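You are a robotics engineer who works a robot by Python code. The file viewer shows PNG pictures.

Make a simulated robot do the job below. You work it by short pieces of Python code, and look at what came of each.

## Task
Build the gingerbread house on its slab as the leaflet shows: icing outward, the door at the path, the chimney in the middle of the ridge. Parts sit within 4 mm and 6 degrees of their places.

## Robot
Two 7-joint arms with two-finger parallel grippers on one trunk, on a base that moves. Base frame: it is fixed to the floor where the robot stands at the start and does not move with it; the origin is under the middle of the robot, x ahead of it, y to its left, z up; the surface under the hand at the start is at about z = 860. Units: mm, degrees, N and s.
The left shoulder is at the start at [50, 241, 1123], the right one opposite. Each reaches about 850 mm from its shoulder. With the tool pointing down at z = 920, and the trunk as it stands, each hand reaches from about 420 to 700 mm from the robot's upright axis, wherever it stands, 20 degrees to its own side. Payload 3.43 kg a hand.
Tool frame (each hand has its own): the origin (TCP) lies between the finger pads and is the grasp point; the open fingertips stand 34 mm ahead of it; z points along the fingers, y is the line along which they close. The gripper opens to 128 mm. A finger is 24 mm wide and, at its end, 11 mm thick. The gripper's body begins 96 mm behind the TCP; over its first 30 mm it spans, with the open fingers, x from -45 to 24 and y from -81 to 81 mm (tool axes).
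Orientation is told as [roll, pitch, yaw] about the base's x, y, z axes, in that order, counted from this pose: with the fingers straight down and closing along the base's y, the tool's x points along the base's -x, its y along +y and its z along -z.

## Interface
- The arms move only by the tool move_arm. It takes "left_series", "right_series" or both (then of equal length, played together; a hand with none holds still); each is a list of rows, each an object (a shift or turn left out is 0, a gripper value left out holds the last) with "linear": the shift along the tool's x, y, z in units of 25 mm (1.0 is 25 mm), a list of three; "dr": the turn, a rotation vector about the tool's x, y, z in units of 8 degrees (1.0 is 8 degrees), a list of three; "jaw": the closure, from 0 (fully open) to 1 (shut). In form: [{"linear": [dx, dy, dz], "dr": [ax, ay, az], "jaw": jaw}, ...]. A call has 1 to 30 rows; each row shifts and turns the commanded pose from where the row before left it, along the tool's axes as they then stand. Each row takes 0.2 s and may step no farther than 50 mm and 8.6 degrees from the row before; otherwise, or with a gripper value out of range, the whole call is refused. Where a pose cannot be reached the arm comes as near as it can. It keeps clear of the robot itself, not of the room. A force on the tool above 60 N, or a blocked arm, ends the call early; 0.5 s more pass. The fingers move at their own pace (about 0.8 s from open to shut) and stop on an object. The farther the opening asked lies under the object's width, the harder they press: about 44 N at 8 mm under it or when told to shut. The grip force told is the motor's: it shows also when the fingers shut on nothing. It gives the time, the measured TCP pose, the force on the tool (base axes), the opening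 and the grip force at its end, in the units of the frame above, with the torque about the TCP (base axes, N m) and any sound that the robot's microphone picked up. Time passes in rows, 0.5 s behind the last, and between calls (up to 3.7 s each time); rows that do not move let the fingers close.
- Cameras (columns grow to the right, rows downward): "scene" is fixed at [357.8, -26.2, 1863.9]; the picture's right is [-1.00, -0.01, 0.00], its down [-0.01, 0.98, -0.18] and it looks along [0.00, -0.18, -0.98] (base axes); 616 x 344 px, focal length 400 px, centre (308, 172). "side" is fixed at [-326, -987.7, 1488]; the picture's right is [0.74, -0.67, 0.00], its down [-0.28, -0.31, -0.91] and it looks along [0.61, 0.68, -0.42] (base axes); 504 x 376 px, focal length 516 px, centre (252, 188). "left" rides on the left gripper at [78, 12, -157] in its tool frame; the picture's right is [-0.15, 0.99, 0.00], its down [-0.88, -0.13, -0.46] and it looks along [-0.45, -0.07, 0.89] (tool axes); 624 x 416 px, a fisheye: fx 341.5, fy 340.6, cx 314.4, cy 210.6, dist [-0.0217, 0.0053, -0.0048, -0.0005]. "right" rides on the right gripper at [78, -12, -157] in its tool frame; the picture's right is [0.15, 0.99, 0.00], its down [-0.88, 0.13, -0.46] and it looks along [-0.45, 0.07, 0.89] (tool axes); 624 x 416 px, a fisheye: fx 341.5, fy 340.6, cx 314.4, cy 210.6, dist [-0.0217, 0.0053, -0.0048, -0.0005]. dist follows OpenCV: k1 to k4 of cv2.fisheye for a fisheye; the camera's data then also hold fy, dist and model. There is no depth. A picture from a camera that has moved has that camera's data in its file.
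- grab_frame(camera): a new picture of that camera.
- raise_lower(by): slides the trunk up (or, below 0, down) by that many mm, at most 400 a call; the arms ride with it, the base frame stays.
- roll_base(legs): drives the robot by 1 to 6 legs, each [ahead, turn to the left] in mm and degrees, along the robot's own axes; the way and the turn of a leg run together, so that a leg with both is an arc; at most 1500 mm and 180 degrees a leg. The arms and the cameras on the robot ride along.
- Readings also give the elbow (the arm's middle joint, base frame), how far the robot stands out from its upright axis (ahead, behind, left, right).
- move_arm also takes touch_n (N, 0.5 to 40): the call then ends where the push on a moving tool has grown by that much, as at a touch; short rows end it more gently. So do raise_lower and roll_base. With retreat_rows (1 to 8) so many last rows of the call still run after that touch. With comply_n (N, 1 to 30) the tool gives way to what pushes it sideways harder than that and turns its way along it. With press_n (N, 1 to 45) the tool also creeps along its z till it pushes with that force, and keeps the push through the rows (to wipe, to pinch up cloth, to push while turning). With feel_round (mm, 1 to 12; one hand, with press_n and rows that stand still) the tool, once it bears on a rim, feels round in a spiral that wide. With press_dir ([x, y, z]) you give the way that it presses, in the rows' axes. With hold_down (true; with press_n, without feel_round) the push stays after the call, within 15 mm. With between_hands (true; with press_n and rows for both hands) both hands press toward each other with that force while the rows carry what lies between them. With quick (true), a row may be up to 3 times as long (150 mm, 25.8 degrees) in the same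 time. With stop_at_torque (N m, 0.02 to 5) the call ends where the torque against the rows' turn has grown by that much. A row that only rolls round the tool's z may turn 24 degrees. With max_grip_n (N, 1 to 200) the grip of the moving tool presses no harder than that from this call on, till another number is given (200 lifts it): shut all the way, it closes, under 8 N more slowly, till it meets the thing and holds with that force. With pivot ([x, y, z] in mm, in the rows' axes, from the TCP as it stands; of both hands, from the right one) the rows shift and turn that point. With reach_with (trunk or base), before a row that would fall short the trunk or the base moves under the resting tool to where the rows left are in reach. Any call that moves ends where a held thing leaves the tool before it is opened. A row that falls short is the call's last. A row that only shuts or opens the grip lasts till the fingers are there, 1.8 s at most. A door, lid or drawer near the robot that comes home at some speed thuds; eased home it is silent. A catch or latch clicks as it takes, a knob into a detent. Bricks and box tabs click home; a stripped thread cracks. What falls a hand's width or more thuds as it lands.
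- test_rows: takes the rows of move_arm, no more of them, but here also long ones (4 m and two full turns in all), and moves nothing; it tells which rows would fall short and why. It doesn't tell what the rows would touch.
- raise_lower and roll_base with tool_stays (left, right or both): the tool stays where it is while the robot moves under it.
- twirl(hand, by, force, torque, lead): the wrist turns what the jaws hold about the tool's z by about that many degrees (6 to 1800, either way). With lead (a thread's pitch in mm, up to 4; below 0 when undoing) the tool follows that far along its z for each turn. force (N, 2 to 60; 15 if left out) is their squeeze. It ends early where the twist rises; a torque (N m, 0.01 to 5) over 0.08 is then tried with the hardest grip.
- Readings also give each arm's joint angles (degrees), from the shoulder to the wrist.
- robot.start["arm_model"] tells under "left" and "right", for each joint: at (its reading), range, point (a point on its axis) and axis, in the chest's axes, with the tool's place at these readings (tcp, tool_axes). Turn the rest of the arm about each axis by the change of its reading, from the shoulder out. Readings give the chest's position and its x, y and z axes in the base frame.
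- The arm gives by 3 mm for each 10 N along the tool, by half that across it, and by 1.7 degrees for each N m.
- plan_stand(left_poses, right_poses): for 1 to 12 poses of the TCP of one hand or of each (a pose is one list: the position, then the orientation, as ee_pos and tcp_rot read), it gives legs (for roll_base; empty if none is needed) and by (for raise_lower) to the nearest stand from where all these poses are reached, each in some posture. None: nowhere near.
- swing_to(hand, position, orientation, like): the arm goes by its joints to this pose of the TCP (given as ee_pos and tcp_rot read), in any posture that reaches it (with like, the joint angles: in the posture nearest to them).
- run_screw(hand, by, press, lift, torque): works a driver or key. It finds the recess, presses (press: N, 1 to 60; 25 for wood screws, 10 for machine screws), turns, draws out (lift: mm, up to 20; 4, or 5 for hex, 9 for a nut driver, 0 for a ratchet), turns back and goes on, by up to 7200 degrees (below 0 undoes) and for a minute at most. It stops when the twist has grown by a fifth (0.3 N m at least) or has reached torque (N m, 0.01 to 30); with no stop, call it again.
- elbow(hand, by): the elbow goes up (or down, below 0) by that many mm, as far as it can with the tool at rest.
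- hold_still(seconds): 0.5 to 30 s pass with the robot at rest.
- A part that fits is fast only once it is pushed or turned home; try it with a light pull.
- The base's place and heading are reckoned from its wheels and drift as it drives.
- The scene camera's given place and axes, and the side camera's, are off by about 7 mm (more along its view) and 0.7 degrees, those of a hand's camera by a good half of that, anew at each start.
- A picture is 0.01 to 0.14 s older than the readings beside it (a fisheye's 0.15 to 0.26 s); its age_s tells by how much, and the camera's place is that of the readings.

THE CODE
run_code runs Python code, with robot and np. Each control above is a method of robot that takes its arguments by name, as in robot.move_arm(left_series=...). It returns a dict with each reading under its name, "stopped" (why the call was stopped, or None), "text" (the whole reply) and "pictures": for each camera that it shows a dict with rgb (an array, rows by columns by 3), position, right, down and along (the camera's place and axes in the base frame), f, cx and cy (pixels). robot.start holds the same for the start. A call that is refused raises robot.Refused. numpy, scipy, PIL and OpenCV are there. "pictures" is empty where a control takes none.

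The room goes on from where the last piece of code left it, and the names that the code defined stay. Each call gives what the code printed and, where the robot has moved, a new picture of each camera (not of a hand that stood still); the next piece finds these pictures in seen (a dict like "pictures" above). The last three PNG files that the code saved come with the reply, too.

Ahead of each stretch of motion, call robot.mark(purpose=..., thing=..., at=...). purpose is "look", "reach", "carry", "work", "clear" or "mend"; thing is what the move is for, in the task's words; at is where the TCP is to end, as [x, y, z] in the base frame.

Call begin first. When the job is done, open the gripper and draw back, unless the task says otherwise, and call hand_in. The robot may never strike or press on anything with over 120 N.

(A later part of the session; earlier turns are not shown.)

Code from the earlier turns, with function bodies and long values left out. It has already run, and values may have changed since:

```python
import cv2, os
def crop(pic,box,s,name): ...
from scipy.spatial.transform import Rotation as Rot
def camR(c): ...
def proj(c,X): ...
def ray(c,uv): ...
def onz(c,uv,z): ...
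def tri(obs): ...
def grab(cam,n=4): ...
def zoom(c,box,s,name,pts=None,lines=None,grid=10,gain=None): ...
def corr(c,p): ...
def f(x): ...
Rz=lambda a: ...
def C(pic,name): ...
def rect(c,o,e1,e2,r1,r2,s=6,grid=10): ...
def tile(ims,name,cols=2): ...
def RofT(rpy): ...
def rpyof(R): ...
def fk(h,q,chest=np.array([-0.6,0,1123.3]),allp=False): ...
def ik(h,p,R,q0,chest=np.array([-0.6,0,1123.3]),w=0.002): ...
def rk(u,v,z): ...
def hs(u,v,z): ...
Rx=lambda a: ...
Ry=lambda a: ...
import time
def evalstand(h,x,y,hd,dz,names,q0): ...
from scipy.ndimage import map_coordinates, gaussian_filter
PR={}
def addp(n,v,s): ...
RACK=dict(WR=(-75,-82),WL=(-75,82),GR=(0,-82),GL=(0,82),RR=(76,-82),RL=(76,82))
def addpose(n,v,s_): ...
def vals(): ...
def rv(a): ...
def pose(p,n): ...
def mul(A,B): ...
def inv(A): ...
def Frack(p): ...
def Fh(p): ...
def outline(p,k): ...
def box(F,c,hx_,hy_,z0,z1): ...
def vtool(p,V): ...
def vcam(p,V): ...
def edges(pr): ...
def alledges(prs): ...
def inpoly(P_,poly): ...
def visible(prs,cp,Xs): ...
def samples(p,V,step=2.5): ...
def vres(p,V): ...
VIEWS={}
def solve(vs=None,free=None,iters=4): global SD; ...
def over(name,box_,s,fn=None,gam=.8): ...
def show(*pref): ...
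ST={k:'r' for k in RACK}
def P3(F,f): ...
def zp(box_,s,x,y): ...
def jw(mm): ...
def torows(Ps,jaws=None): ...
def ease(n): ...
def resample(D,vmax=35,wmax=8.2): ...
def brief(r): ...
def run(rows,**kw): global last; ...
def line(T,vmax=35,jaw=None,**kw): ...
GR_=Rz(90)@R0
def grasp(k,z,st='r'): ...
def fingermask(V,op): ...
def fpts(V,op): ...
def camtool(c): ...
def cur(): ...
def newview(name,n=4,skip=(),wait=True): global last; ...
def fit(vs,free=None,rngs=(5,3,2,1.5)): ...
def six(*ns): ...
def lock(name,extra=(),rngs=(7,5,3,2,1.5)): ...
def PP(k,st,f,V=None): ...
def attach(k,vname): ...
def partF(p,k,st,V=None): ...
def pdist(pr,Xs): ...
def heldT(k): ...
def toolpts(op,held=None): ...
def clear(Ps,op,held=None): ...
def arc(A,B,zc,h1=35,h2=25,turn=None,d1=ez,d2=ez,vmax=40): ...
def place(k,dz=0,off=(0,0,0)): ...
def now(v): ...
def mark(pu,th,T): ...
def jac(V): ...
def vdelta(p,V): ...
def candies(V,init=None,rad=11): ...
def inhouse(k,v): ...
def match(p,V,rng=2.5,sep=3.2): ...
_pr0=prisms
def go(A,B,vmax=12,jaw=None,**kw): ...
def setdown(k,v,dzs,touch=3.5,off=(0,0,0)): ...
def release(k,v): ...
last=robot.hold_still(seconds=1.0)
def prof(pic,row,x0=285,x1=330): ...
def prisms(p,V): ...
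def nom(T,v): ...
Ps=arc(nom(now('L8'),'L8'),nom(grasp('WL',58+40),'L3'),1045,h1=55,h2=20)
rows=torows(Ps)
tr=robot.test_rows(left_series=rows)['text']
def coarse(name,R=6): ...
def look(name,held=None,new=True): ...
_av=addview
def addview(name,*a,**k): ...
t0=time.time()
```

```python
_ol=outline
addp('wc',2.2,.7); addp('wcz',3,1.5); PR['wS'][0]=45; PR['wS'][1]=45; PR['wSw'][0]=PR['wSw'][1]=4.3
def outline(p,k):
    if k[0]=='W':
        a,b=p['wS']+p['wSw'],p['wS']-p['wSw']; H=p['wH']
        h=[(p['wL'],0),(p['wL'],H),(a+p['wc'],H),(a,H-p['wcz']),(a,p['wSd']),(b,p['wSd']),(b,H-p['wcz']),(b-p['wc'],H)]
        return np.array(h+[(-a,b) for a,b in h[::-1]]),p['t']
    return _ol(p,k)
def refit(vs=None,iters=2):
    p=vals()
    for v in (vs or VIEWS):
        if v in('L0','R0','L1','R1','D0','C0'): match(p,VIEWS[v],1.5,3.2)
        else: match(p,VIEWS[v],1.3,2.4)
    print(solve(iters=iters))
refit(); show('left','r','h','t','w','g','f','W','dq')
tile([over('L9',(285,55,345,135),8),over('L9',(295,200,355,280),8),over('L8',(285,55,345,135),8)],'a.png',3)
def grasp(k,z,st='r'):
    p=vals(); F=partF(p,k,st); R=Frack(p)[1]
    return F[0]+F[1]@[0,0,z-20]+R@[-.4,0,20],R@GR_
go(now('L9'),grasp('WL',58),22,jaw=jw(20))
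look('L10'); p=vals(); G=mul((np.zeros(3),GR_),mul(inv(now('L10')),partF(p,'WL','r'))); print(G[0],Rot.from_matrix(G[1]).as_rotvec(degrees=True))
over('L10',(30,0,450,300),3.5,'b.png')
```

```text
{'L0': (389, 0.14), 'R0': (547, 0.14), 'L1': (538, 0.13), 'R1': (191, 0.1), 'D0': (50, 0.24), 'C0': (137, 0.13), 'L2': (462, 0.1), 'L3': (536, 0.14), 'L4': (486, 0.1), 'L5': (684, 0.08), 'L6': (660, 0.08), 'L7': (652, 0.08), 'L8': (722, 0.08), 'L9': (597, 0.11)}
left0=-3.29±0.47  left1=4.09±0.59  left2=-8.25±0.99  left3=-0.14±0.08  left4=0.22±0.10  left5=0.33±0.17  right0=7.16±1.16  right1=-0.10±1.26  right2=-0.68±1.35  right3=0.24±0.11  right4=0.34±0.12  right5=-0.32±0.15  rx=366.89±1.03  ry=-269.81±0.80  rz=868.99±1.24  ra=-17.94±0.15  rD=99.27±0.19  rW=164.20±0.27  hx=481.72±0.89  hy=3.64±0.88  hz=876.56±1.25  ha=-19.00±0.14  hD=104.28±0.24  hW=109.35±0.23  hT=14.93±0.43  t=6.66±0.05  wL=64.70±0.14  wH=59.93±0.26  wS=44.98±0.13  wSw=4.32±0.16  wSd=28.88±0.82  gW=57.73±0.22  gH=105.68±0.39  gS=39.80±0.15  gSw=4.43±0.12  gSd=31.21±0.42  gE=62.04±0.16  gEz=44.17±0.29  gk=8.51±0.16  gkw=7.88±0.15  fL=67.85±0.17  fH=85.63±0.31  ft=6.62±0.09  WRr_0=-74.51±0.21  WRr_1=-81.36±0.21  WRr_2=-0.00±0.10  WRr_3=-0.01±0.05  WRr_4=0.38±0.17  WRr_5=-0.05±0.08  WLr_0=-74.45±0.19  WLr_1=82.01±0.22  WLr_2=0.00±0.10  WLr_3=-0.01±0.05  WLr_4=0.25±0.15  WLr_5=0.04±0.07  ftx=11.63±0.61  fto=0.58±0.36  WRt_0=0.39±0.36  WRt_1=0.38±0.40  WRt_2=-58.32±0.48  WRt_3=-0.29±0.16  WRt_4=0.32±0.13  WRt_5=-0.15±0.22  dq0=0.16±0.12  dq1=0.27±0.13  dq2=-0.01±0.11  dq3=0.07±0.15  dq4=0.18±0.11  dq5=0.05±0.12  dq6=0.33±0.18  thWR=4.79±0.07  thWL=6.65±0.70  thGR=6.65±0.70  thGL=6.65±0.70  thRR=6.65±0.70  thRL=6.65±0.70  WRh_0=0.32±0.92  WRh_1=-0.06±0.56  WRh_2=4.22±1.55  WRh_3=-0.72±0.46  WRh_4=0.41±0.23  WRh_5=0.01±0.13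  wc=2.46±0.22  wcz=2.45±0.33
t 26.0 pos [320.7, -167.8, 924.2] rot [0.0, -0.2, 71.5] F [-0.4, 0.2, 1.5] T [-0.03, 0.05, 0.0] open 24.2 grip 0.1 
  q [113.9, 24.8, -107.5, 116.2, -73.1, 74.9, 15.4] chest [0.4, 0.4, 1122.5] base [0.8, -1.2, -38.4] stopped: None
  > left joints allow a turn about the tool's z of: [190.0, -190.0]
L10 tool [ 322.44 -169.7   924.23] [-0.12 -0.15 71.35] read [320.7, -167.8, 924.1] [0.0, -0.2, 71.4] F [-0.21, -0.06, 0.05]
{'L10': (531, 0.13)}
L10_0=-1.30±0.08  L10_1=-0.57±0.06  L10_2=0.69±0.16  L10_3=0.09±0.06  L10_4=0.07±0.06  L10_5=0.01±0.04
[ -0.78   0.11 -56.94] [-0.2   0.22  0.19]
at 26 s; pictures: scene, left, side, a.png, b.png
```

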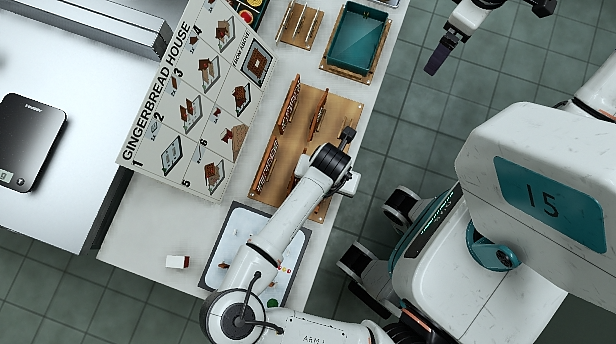

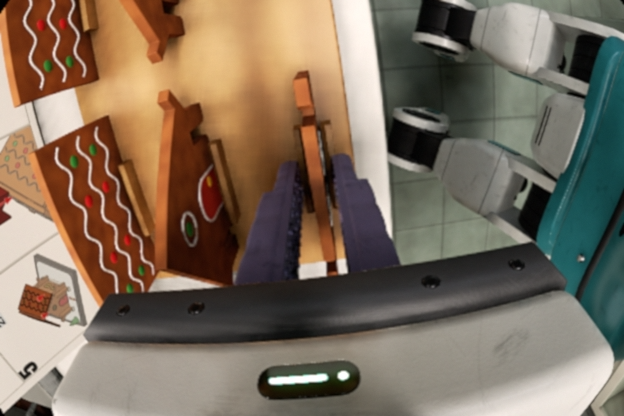

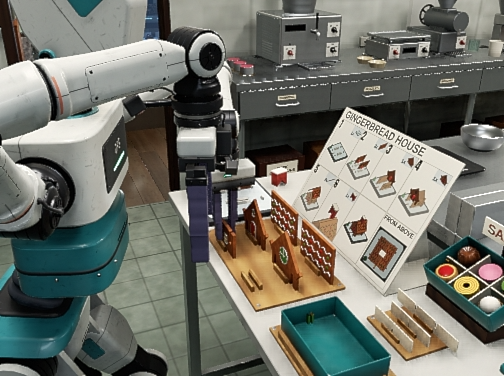

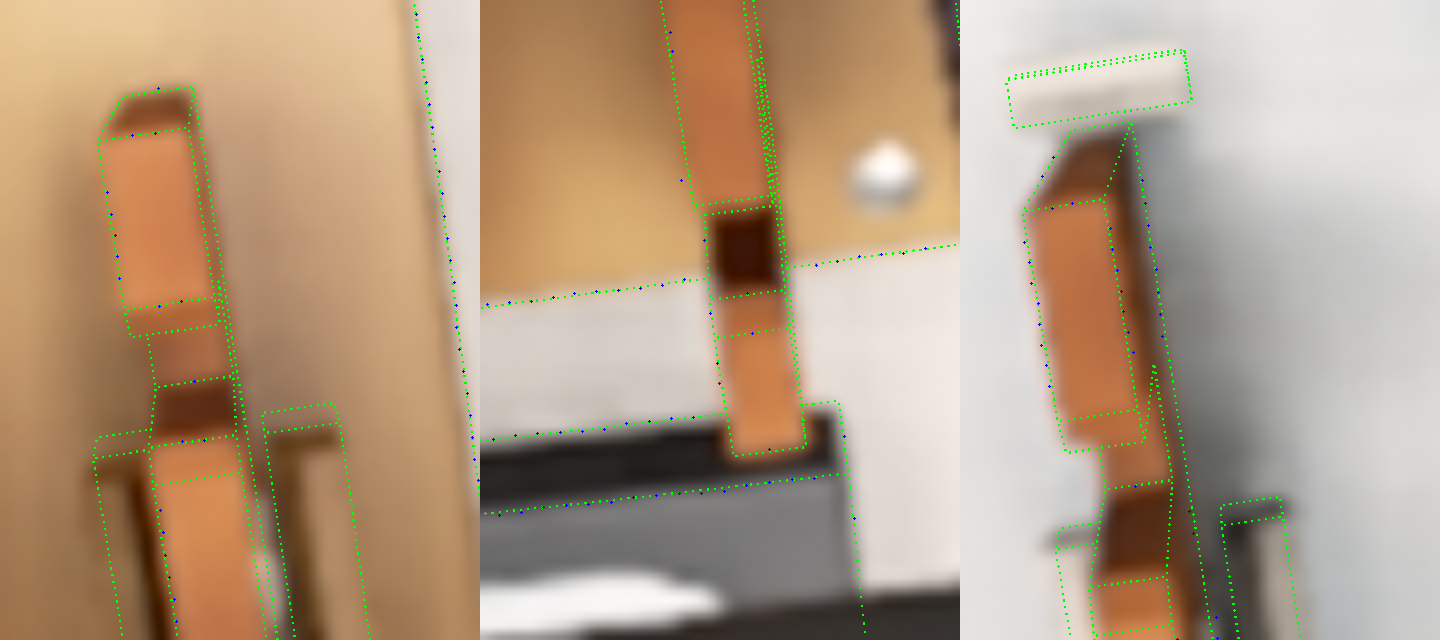

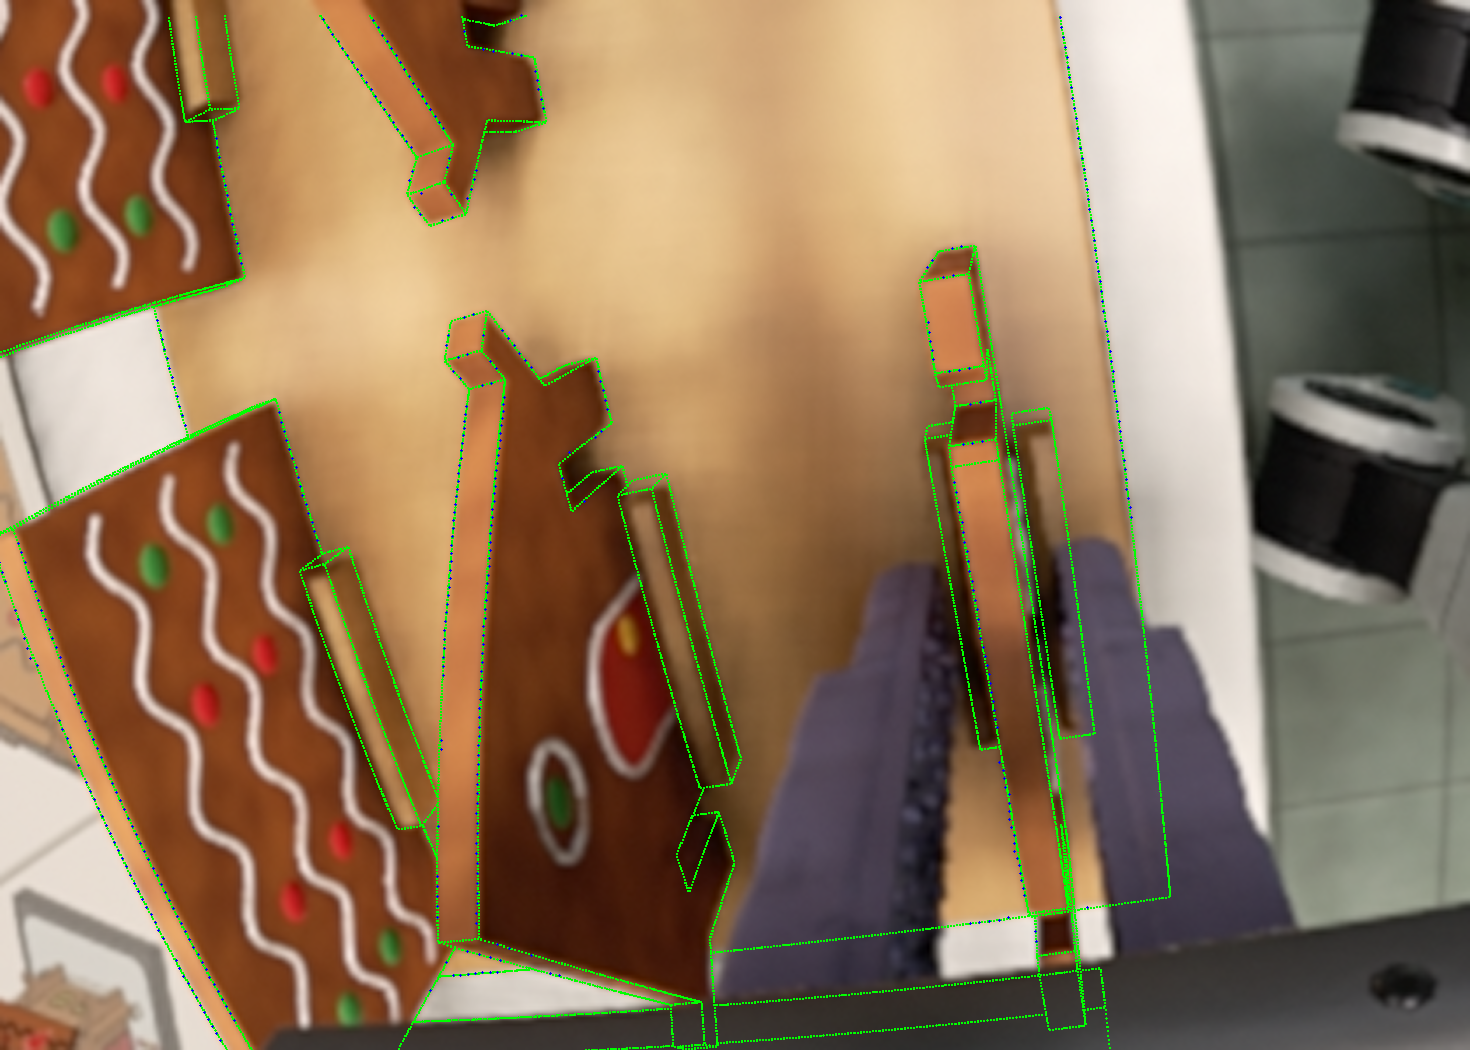

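```python
def attach(k,vname):
    p=vals(); G=mul((np.zeros(3),GR_),mul(inv(now(vname)),partF(p,k,ST[k])))
    addpose(k+'t',[.3,G[0][1],G[0][2],Rot.from_matrix(G[1]).as_rotvec(degrees=True)[0],0.1,0],[1,.4,.3,.3,.7,.7]); ST[k]='t'
def fitheld(k,vs,rngs=(2.5,1.5,1.1)):
    for rng in rngs:
        for v in vs: match(vals(),VIEWS[v],rng,2.2)
        solve(vs,six(k+'t')+['th'+k],2)
    show(k+'t','th'+k)
run([dict(jaw=jw(5.2))],max_grip_n=6); attach('WL','L10')
V=look('L11'); print(last['left_opening'],last['left_gripper_force']); fitheld('WL',['L11'])
for v in ('L10','L11'): print(np.round(prof(VIEWS[v]['pic'],92,288,316)[:,0]).astype(int))
tile([over(v,(275,50,345,200),7,gam=1) for v in ('L10','L11')],'a.png',2)
```

```text
t 27.6 pos [320.6, -167.8, 924.7] rot [0.0, -0.2, 71.4] F [-0.4, 1.4, 0.6] T [0.01, 0.0, -0.02] open 5.9 grip 10.3 
  q [113.9, 24.8, -107.5, 116.3, -73.1, 75.0, 15.5] chest [0.4, 0.4, 1122.5] base [0.8, -1.2, -38.4] stopped: None
  > left_mean force: [0.09, 0.09, 0.15]
  > right_mean force: [-0.13, 0.05, 0.16]
  > left joints allow a turn about the tool's z of: [190.0, -190.0]
L11 tool [ 322.18 -170.75  925.31] [ 0.01 -0.31 71.25] read [320.6, -167.8, 924.7] [0.0, -0.2, 71.4] F [-0.3, -0.11, -0.08]
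{'L11': (521, 0.12)}
L11_0=-1.13±0.12  L11_1=0.59±0.10  L11_2=0.23±0.17  L11_3=-0.11±0.07  L11_4=0.00±0.07  L11_5=0.10±0.06
6.3 4.7
thWL=6.33±0.14  WLt_0=0.25±0.21  WLt_1=-0.07±0.16  WLt_2=-56.91±0.29  WLt_3=-0.34±0.15  WLt_4=0.34±0.18  WLt_5=-0.00±0.18
[169 166 163 161 160 161 168 184 196 199 200 199 198 196 196 195 194 193 192 187 169 138 109 113 139 162 168 166]
[168 167 168 169 173 182 192 198 198 198 197 196 195 194 194 194 193 186 162 123 100 111 139 159 168 168 168 168]
at 28 s; pictures: scene, left, side, a.png
```

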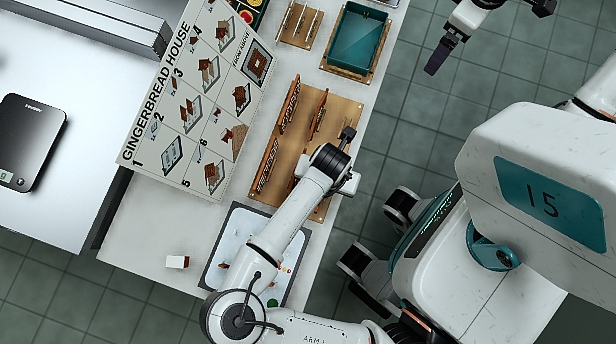

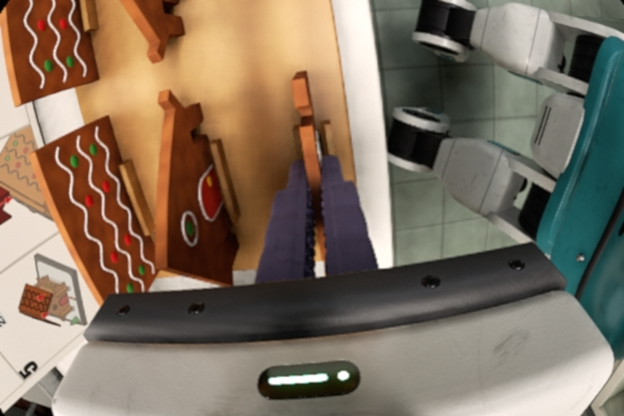

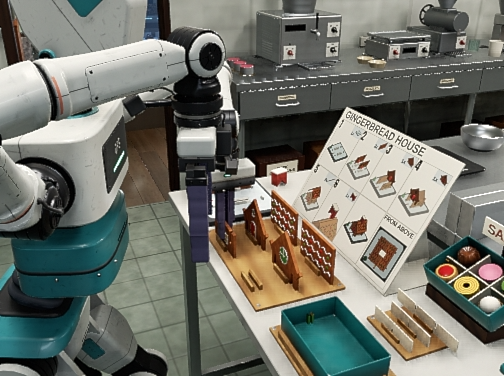

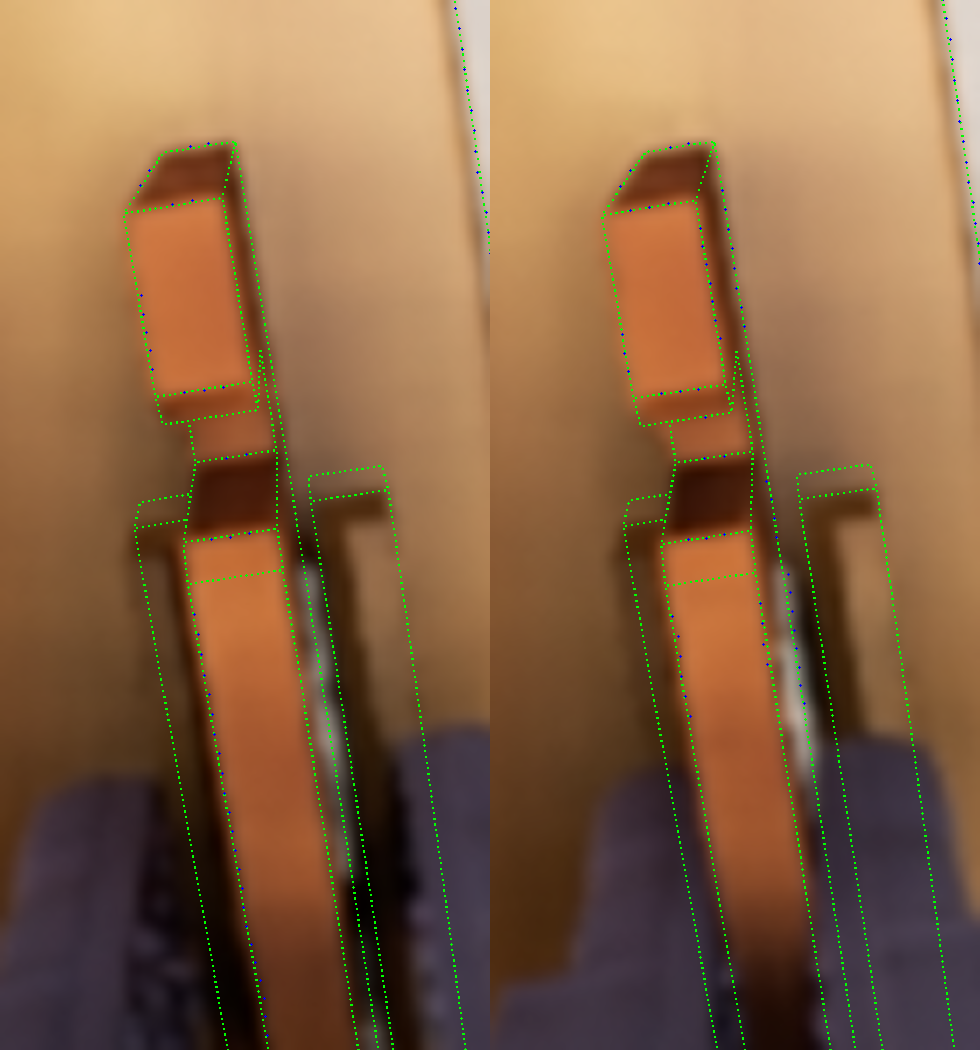

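```python
addp('sn',2.3,.7)
HOME=dict(WR=lambda p:(np.array([0,p['cS'],p['sn']]),Rz(-90)),WL=lambda p:(np.array([0,-p['cS'],p['sn']]),Rz(90)),
          GR=lambda p:(np.array([p['wS'],0,p['sn']]),Rz(180)),GL=lambda p:(np.array([-p['wS'],0,p['sn']]),Rz(0)))
PR['WRh_2']=[0.,0.,.1]; PR['WRh_3']=[0.,0.,.05]; PR['cS'][2]=.01; PR['cS'][0]=39.8
solve(['L8'],six('WRh','L8'),2)
Ps=arc(nom(now('L11'),'L11'),nom(place('WL',20),'L8'),1020,h1=70); rows=torows(Ps); clear(Ps,6,'WL')
tr=robot.test_rows(left_series=rows)['text']; print(tr)
```

```text
rack:-1 xWL1:2 xWL1:28 GL:57 GL:47 GL:33 GL:14 GL:-2 GL:12 GL:33 RL:29 RL:32 RL:51 e-1-1:68 e-1-1:53 c-1-1:27 c-1-1:14
every row is in reach
at 28 s; pictures: scene, side
```

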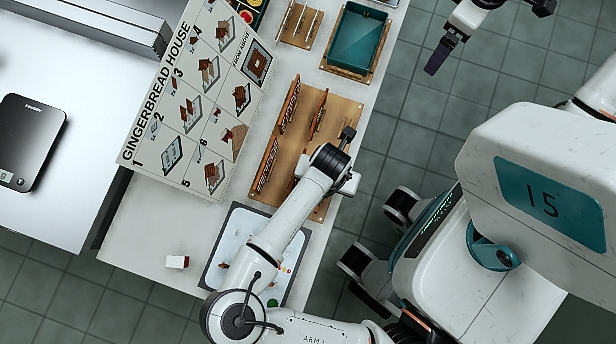

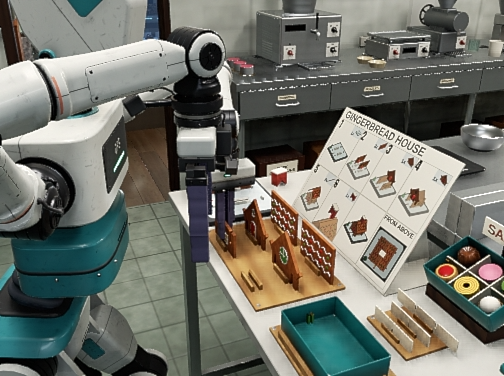

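```python
def clear(Ps,op,held=None):
    prs=prisms(vals(),dict(state={k:s_ for k,s_ in ST.items() if s_!='t'})); pts=toolpts(op,held); out=[]; ds=[]
    for T in Ps:
        Xs=pts@T[1].T+T[0]; d={k:pdist(pr,Xs).min() for k,pr in prs.items()}; k=min(d,key=d.get); out.append(f'{k}:{d[k]:.0f}'); ds.append(d[k])
    print(' '.join(out)); return np.array(ds)
def okrows(rows):
    tr=robot.test_rows(left_series=rows)['text']; print(len(rows),tr); return tr.startswith('every')
Ps=arc(nom(now('L11'),'L11'),nom(place('WL',20),'L8'),1062,h1=80,h2=40); rows=torows(Ps); ds=clear(Ps,6,'WL')
if okrows(rows) and ds[2:-1].min()>20:
    mark('carry','side wall',place('WL')); run(rows)
    look('L12','WL'); over('L12',(100,0,624,300),3,'a.png')
```

```text
rack:-1 xWL1:2 xWL1:28 GL:58 GL:61 GL:52 GL:37 GL:27 GL:32 GL:49 RL:58 RL:54 RL:60 RL:75 WR:85 e-1-1:53 c-1-1:27 c-1-1:14
17 every row is in reach
t 31.9 pos [469.3, -34.9, 952.3] rot [-0.4, -0.1, 160.6] F [0.2, 0.0, -0.3] T [-0.02, 0.03, -0.01] open 6.4 grip 6.2 
  q [129.0, 56.4, -123.6, 118.0, -71.8, 81.3, 72.8] chest [0.5, 0.4, 1122.6] base [0.8, -1.2, -38.4] stopped: None
  > left joints allow a turn about the tool's z of: [240.0, -100.0]
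L12 tool [472.78 -35.86 953.02] [ -0.46   0.06 160.5 ] read [470.0, -35.6, 954.8] [-0.4, -0.1, 160.6] F [-0.27, 0.03, -0.38]
{'L12': (749, 0.26)}
L12_0=-4.22±0.10  L12_1=-1.12±0.12  L12_2=1.43±0.13  L12_3=0.18±0.07  L12_4=0.01±0.07  L12_5=-0.01±0.03
WL off home (house axes) [ 0.16 -1.62 19.39] [ 0.1  -0.21 -0.01]
held edge residual 0.23351063828292953 47
at 32 s; pictures: scene, left, side, a.png
```

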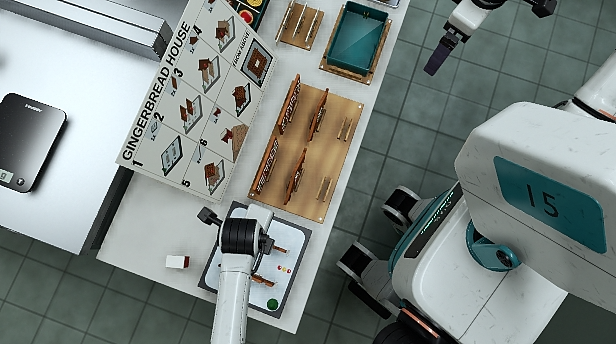

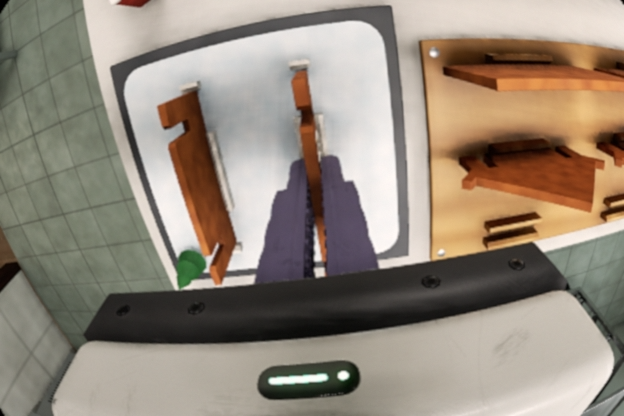

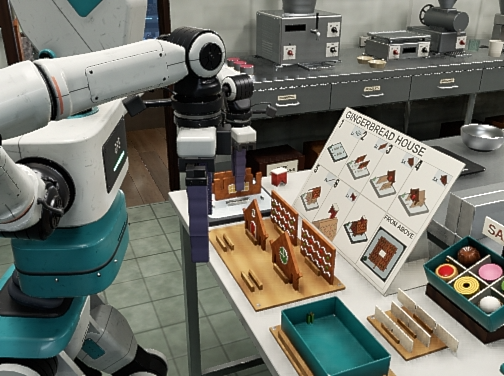

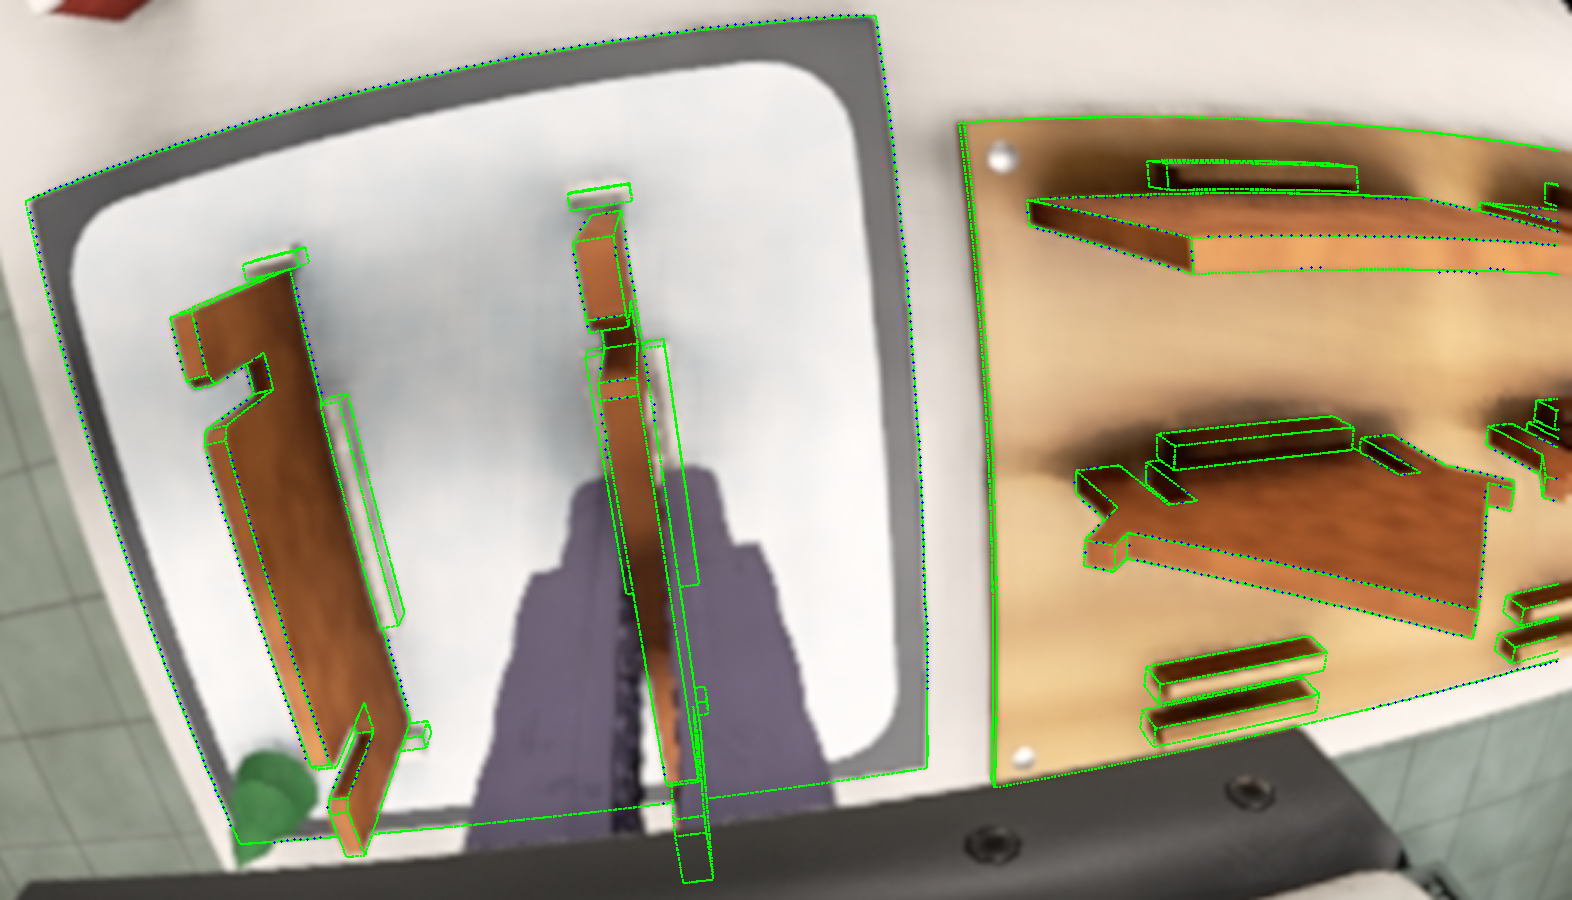

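```python
refit(['L10','L11','L12']); refit(['L12'],1)
show('left','r','h','t','w','g','f','WRh','WLt','dq','sn','L12'); inhouse('WL','L12'); inhouse('WR','L12')
over('L12',(140,40,360,300),5.5,'a.png')
```

```text
{'L0': (389, 0.15), 'R0': (547, 0.14), 'L1': (538, 0.12), 'R1': (191, 0.11), 'D0': (50, 0.22), 'C0': (137, 0.16), 'L2': (462, 0.11), 'L3': (536, 0.14), 'L4': (486, 0.1), 'L5': (684, 0.09), 'L6': (660, 0.09), 'L7': (652, 0.08), 'L8': (722, 0.08), 'L9': (597, 0.1), 'L10': (596, 0.13), 'L11': (540, 0.13), 'L12': (807, 0.17)}
{'L0': (389, 0.15), 'R0': (547, 0.14), 'L1': (538, 0.12), 'R1': (191, 0.11), 'D0': (50, 0.22), 'C0': (137, 0.16), 'L2': (462, 0.11), 'L3': (536, 0.14), 'L4': (486, 0.11), 'L5': (684, 0.09), 'L6': (660, 0.09), 'L7': (652, 0.08), 'L8': (722, 0.08), 'L9': (597, 0.1), 'L10': (596, 0.13), 'L11': (540, 0.13), 'L12': (802, 0.18)}
left0=-2.71±0.39  left1=4.70±0.44  left2=-8.05±0.79  left3=-0.10±0.06  left4=0.18±0.09  left5=0.30±0.16  right0=8.72±1.07  right1=0.33±1.18  right2=-0.62±1.20  right3=0.23±0.11  right4=0.32±0.11  right5=-0.28±0.14  rx=367.13±0.94  ry=-268.43±0.67  rz=869.25±1.05  ra=-18.01±0.13  rD=99.25±0.17  rW=164.19±0.25  hx=482.42±0.72  hy=4.80±0.70  hz=876.72±1.05  ha=-19.07±0.13  hD=104.40±0.20  hW=109.33±0.20  hT=14.82±0.43  t=6.67±0.04  wL=64.68±0.12  wH=59.95±0.23  wS=44.93±0.10  wSw=4.23±0.07  wSd=29.58±0.42  gW=57.73±0.13  gH=105.75±0.28  gS=39.76±0.10  gSw=4.52±0.07  gSd=31.21±0.26  gE=61.96±0.12  gEz=44.08±0.21  gk=8.64±0.11  gkw=7.85±0.10  fL=67.87±0.16  fH=85.56±0.23  ft=6.62±0.07  ftx=11.06±0.51  fto=0.59±0.34  dq0=0.16±0.10  dq1=0.43±0.11  dq2=0.09±0.10  dq3=0.26±0.13  dq4=0.17±0.09  dq5=0.16±0.10  dq6=0.31±0.18  thWR=4.87±0.06  thWL=6.42±0.11  thGR=6.65±0.70  thGL=6.65±0.70  thRR=6.65±0.70  thRL=6.65±0.70  WRh_0=0.41±0.21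  WRh_1=0.64±0.19  WRh_2=0.01±0.10  WRh_3=-0.01±0.05  WRh_4=0.19±0.19  WRh_5=0.12±0.10  wc=2.56±0.10  wcz=2.17±0.22  WLt_0=-0.07±0.30  WLt_1=0.43±0.27  WLt_2=-56.90±0.29  WLt_3=-0.35±0.15  WLt_4=0.28±0.15  WLt_5=0.05±0.20  sn=2.67±0.42  L12_0=-2.21±0.50  L12_1=-0.20±0.49  L12_2=1.57±0.32  L12_3=0.07±0.09  L12_4=-0.01±0.09  L12_5=0.04±0.05
WL off home (house axes) [ 0.09 -1.44 19.12] [ 0.05 -0.25  0.07]
WR off home (house axes) [ 0.64 -0.41  0.01] [0.19 0.01 0.12]
at 32 s; pictures: a.png
```

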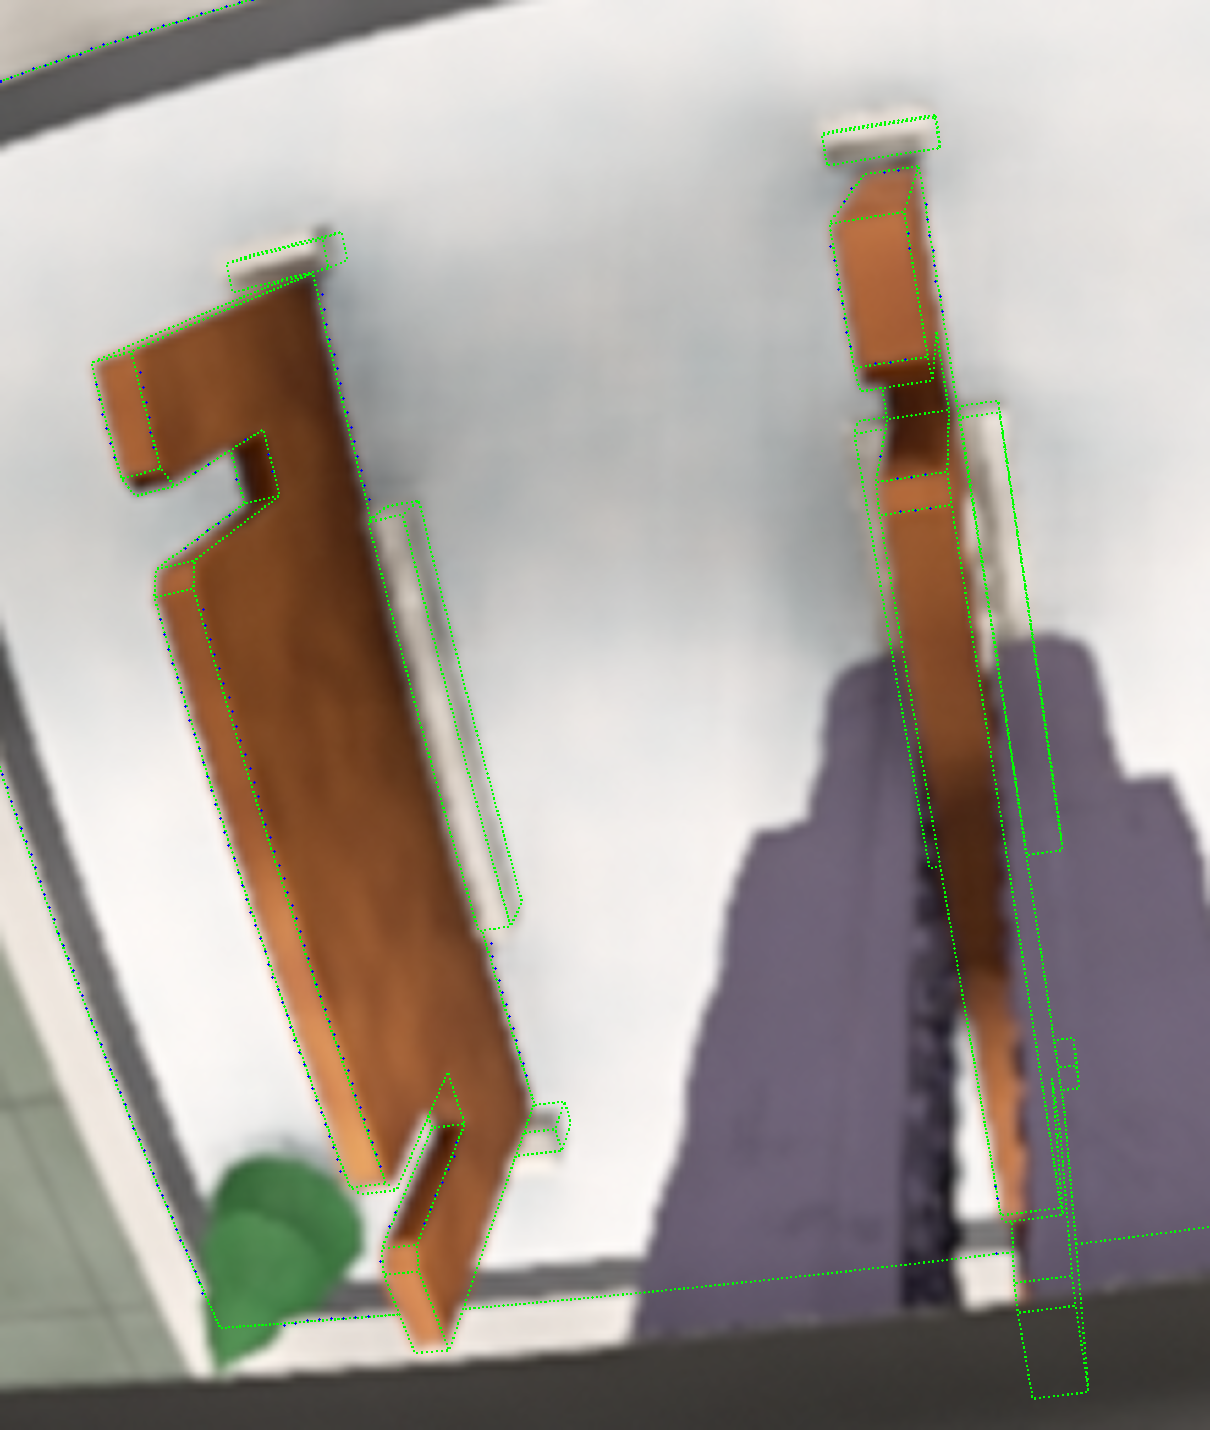

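```python
setdown('WL','L12',[15,11,8,5.5,3.5,2,.7,-.6,-2,-3],3,(.3,0,0))
look('L13','WL'); over('L13',(140,40,360,300),5,'a.png')
```

```text
t 34.8 pos [469.9, -32.8, 937.4] rot [-0.2, -0.3, 160.6] F [1.2, 0.2, 0.5] T [-0.01, -0.01, -0.01] open 6.4 grip 5.8 
  q [127.0, 57.1, -124.3, 118.5, -73.6, 79.7, 72.7] chest [0.5, 0.4, 1122.6] base [0.8, -1.2, -38.4] stopped: stopped in row 9 (left hand): the force on the tool changed by as much as was asked; the commanded pose now lies on the row's line, as far along as the tool got
  > left joints allow a turn about the tool's z of: [240.0, -100.0]
  > stopped in row 9 (left hand): the force on the tool changed by as much as was asked; the commanded pose now lies on the row's line, as far along as the tool got
L13 tool [472.79 -32.94 937.61] [ -0.13  -0.28 160.54] read [469.7, -32.5, 937.7] [-0.1, -0.3, 160.6] F [1.06, -0.84, -0.11]
{'L13': (726, 0.14)}
L13_0=-1.56±0.07  L13_1=-0.70±0.10  L13_2=0.42±0.13  L13_3=0.28±0.07  L13_4=0.01±0.06  L13_5=-0.04±0.03
WL off home (house axes) [-0.49  0.86  2.61] [-0.09  0.18  0.04]
held edge residual 0.324999999982221 27
at 35 s; pictures: scene, left, side, a.png
```

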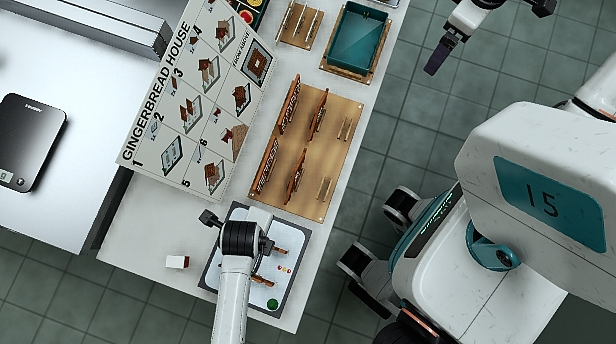

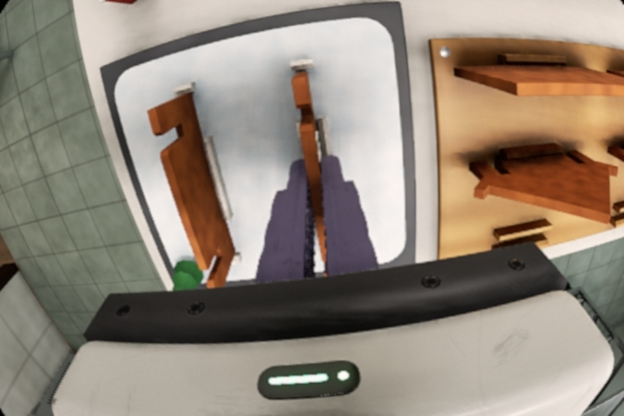

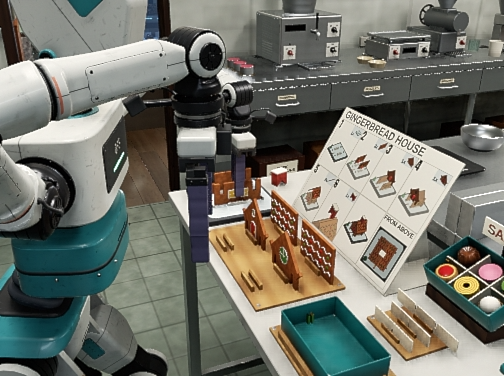

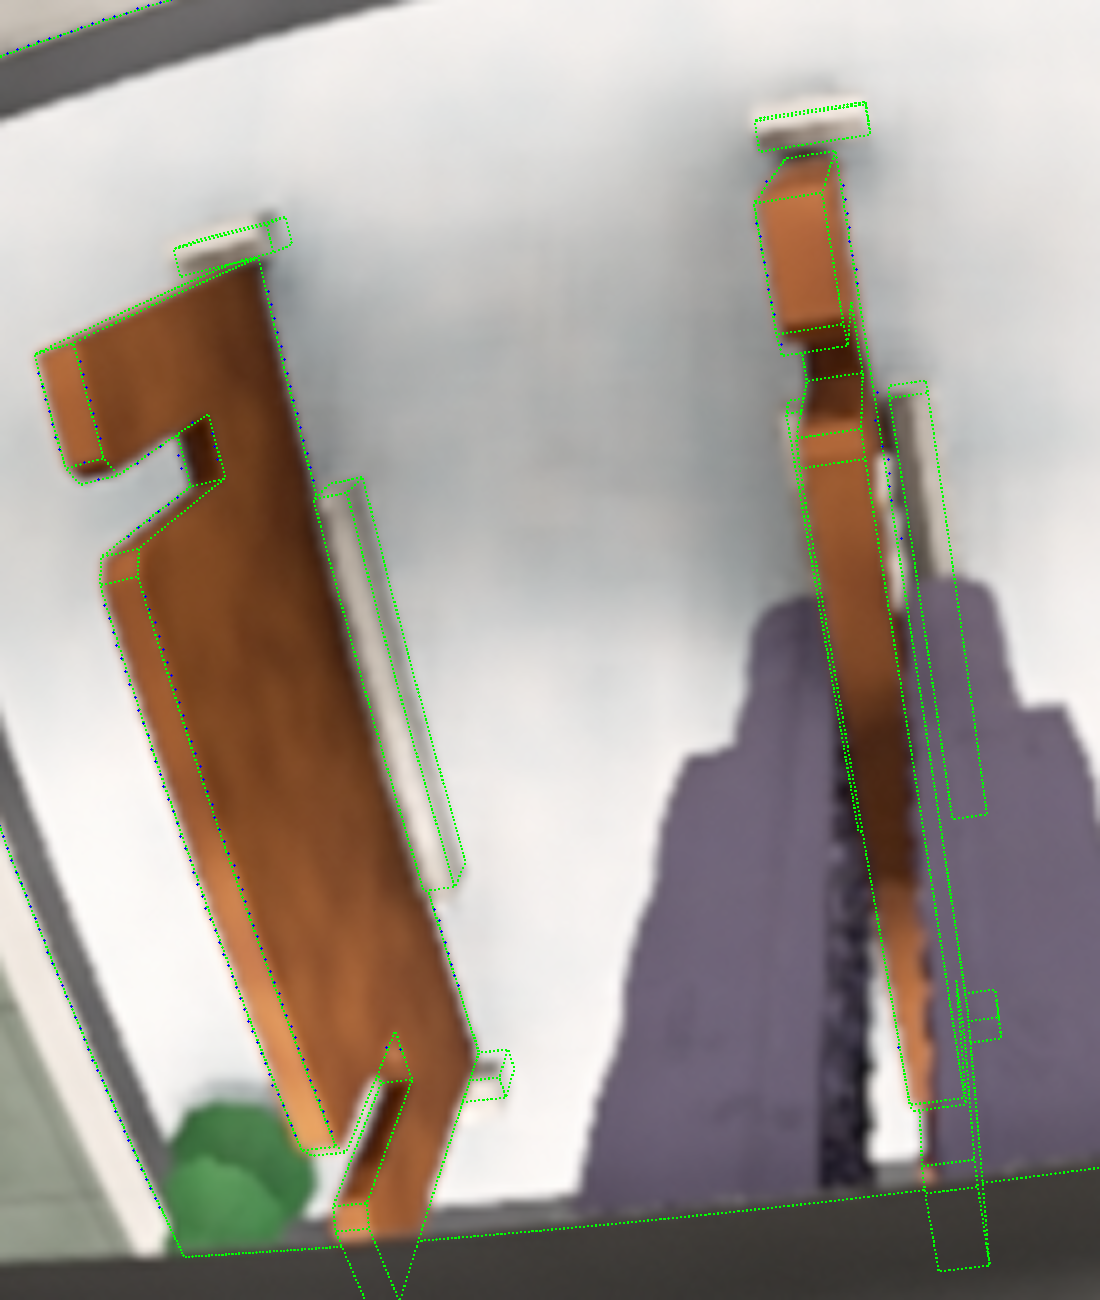

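```python
def retire(k,vs):
    # freeze the held pose of k in older views by leaving that part out there
    for v in vs:
        V=VIEWS[v]; V['skip']=tuple(V['skip'])+(k,); match(vals(),V,1.3,2.4)
retire('WL',['L11','L12']); show('WLt')
for i,s_ in ((1,2),(2,1),(3,3)): PR[f'WLt_{i}'][1]=PR[f'WLt_{i}'][0]; PR[f'WLt_{i}'][2]=s_
fitheld('WL',['L13'],(3,2,1.5,1.1)); inhouse('WL','L13')
tile([over(v,(280,50,345,290),6,gam=1) for v in ('L12','L13')]+[crop(VIEWS[v]['pic'],(280,50,345,290),6,'t.png') for v in ('L12','L13')],'a.png',4); os.remove('t.png')
zoom(grab('side'),(200,160,280,220),14,'b.png',grid=0)
```

```text
WLt_0=-0.07  WLt_1=0.43  WLt_2=-56.90  WLt_3=-0.35  WLt_4=0.28  WLt_5=0.05
thWL=6.84±0.18  WLt_0=0.05±0.22  WLt_1=-0.36±0.82  WLt_2=-57.15±0.80  WLt_3=-0.34±0.72  WLt_4=0.00±0.22  WLt_5=-0.01±0.15
WL off home (house axes) [0.3  0.98 2.36] [ 0.19  0.19 -0.02]
at 35 s; pictures: a.png, b.png
```

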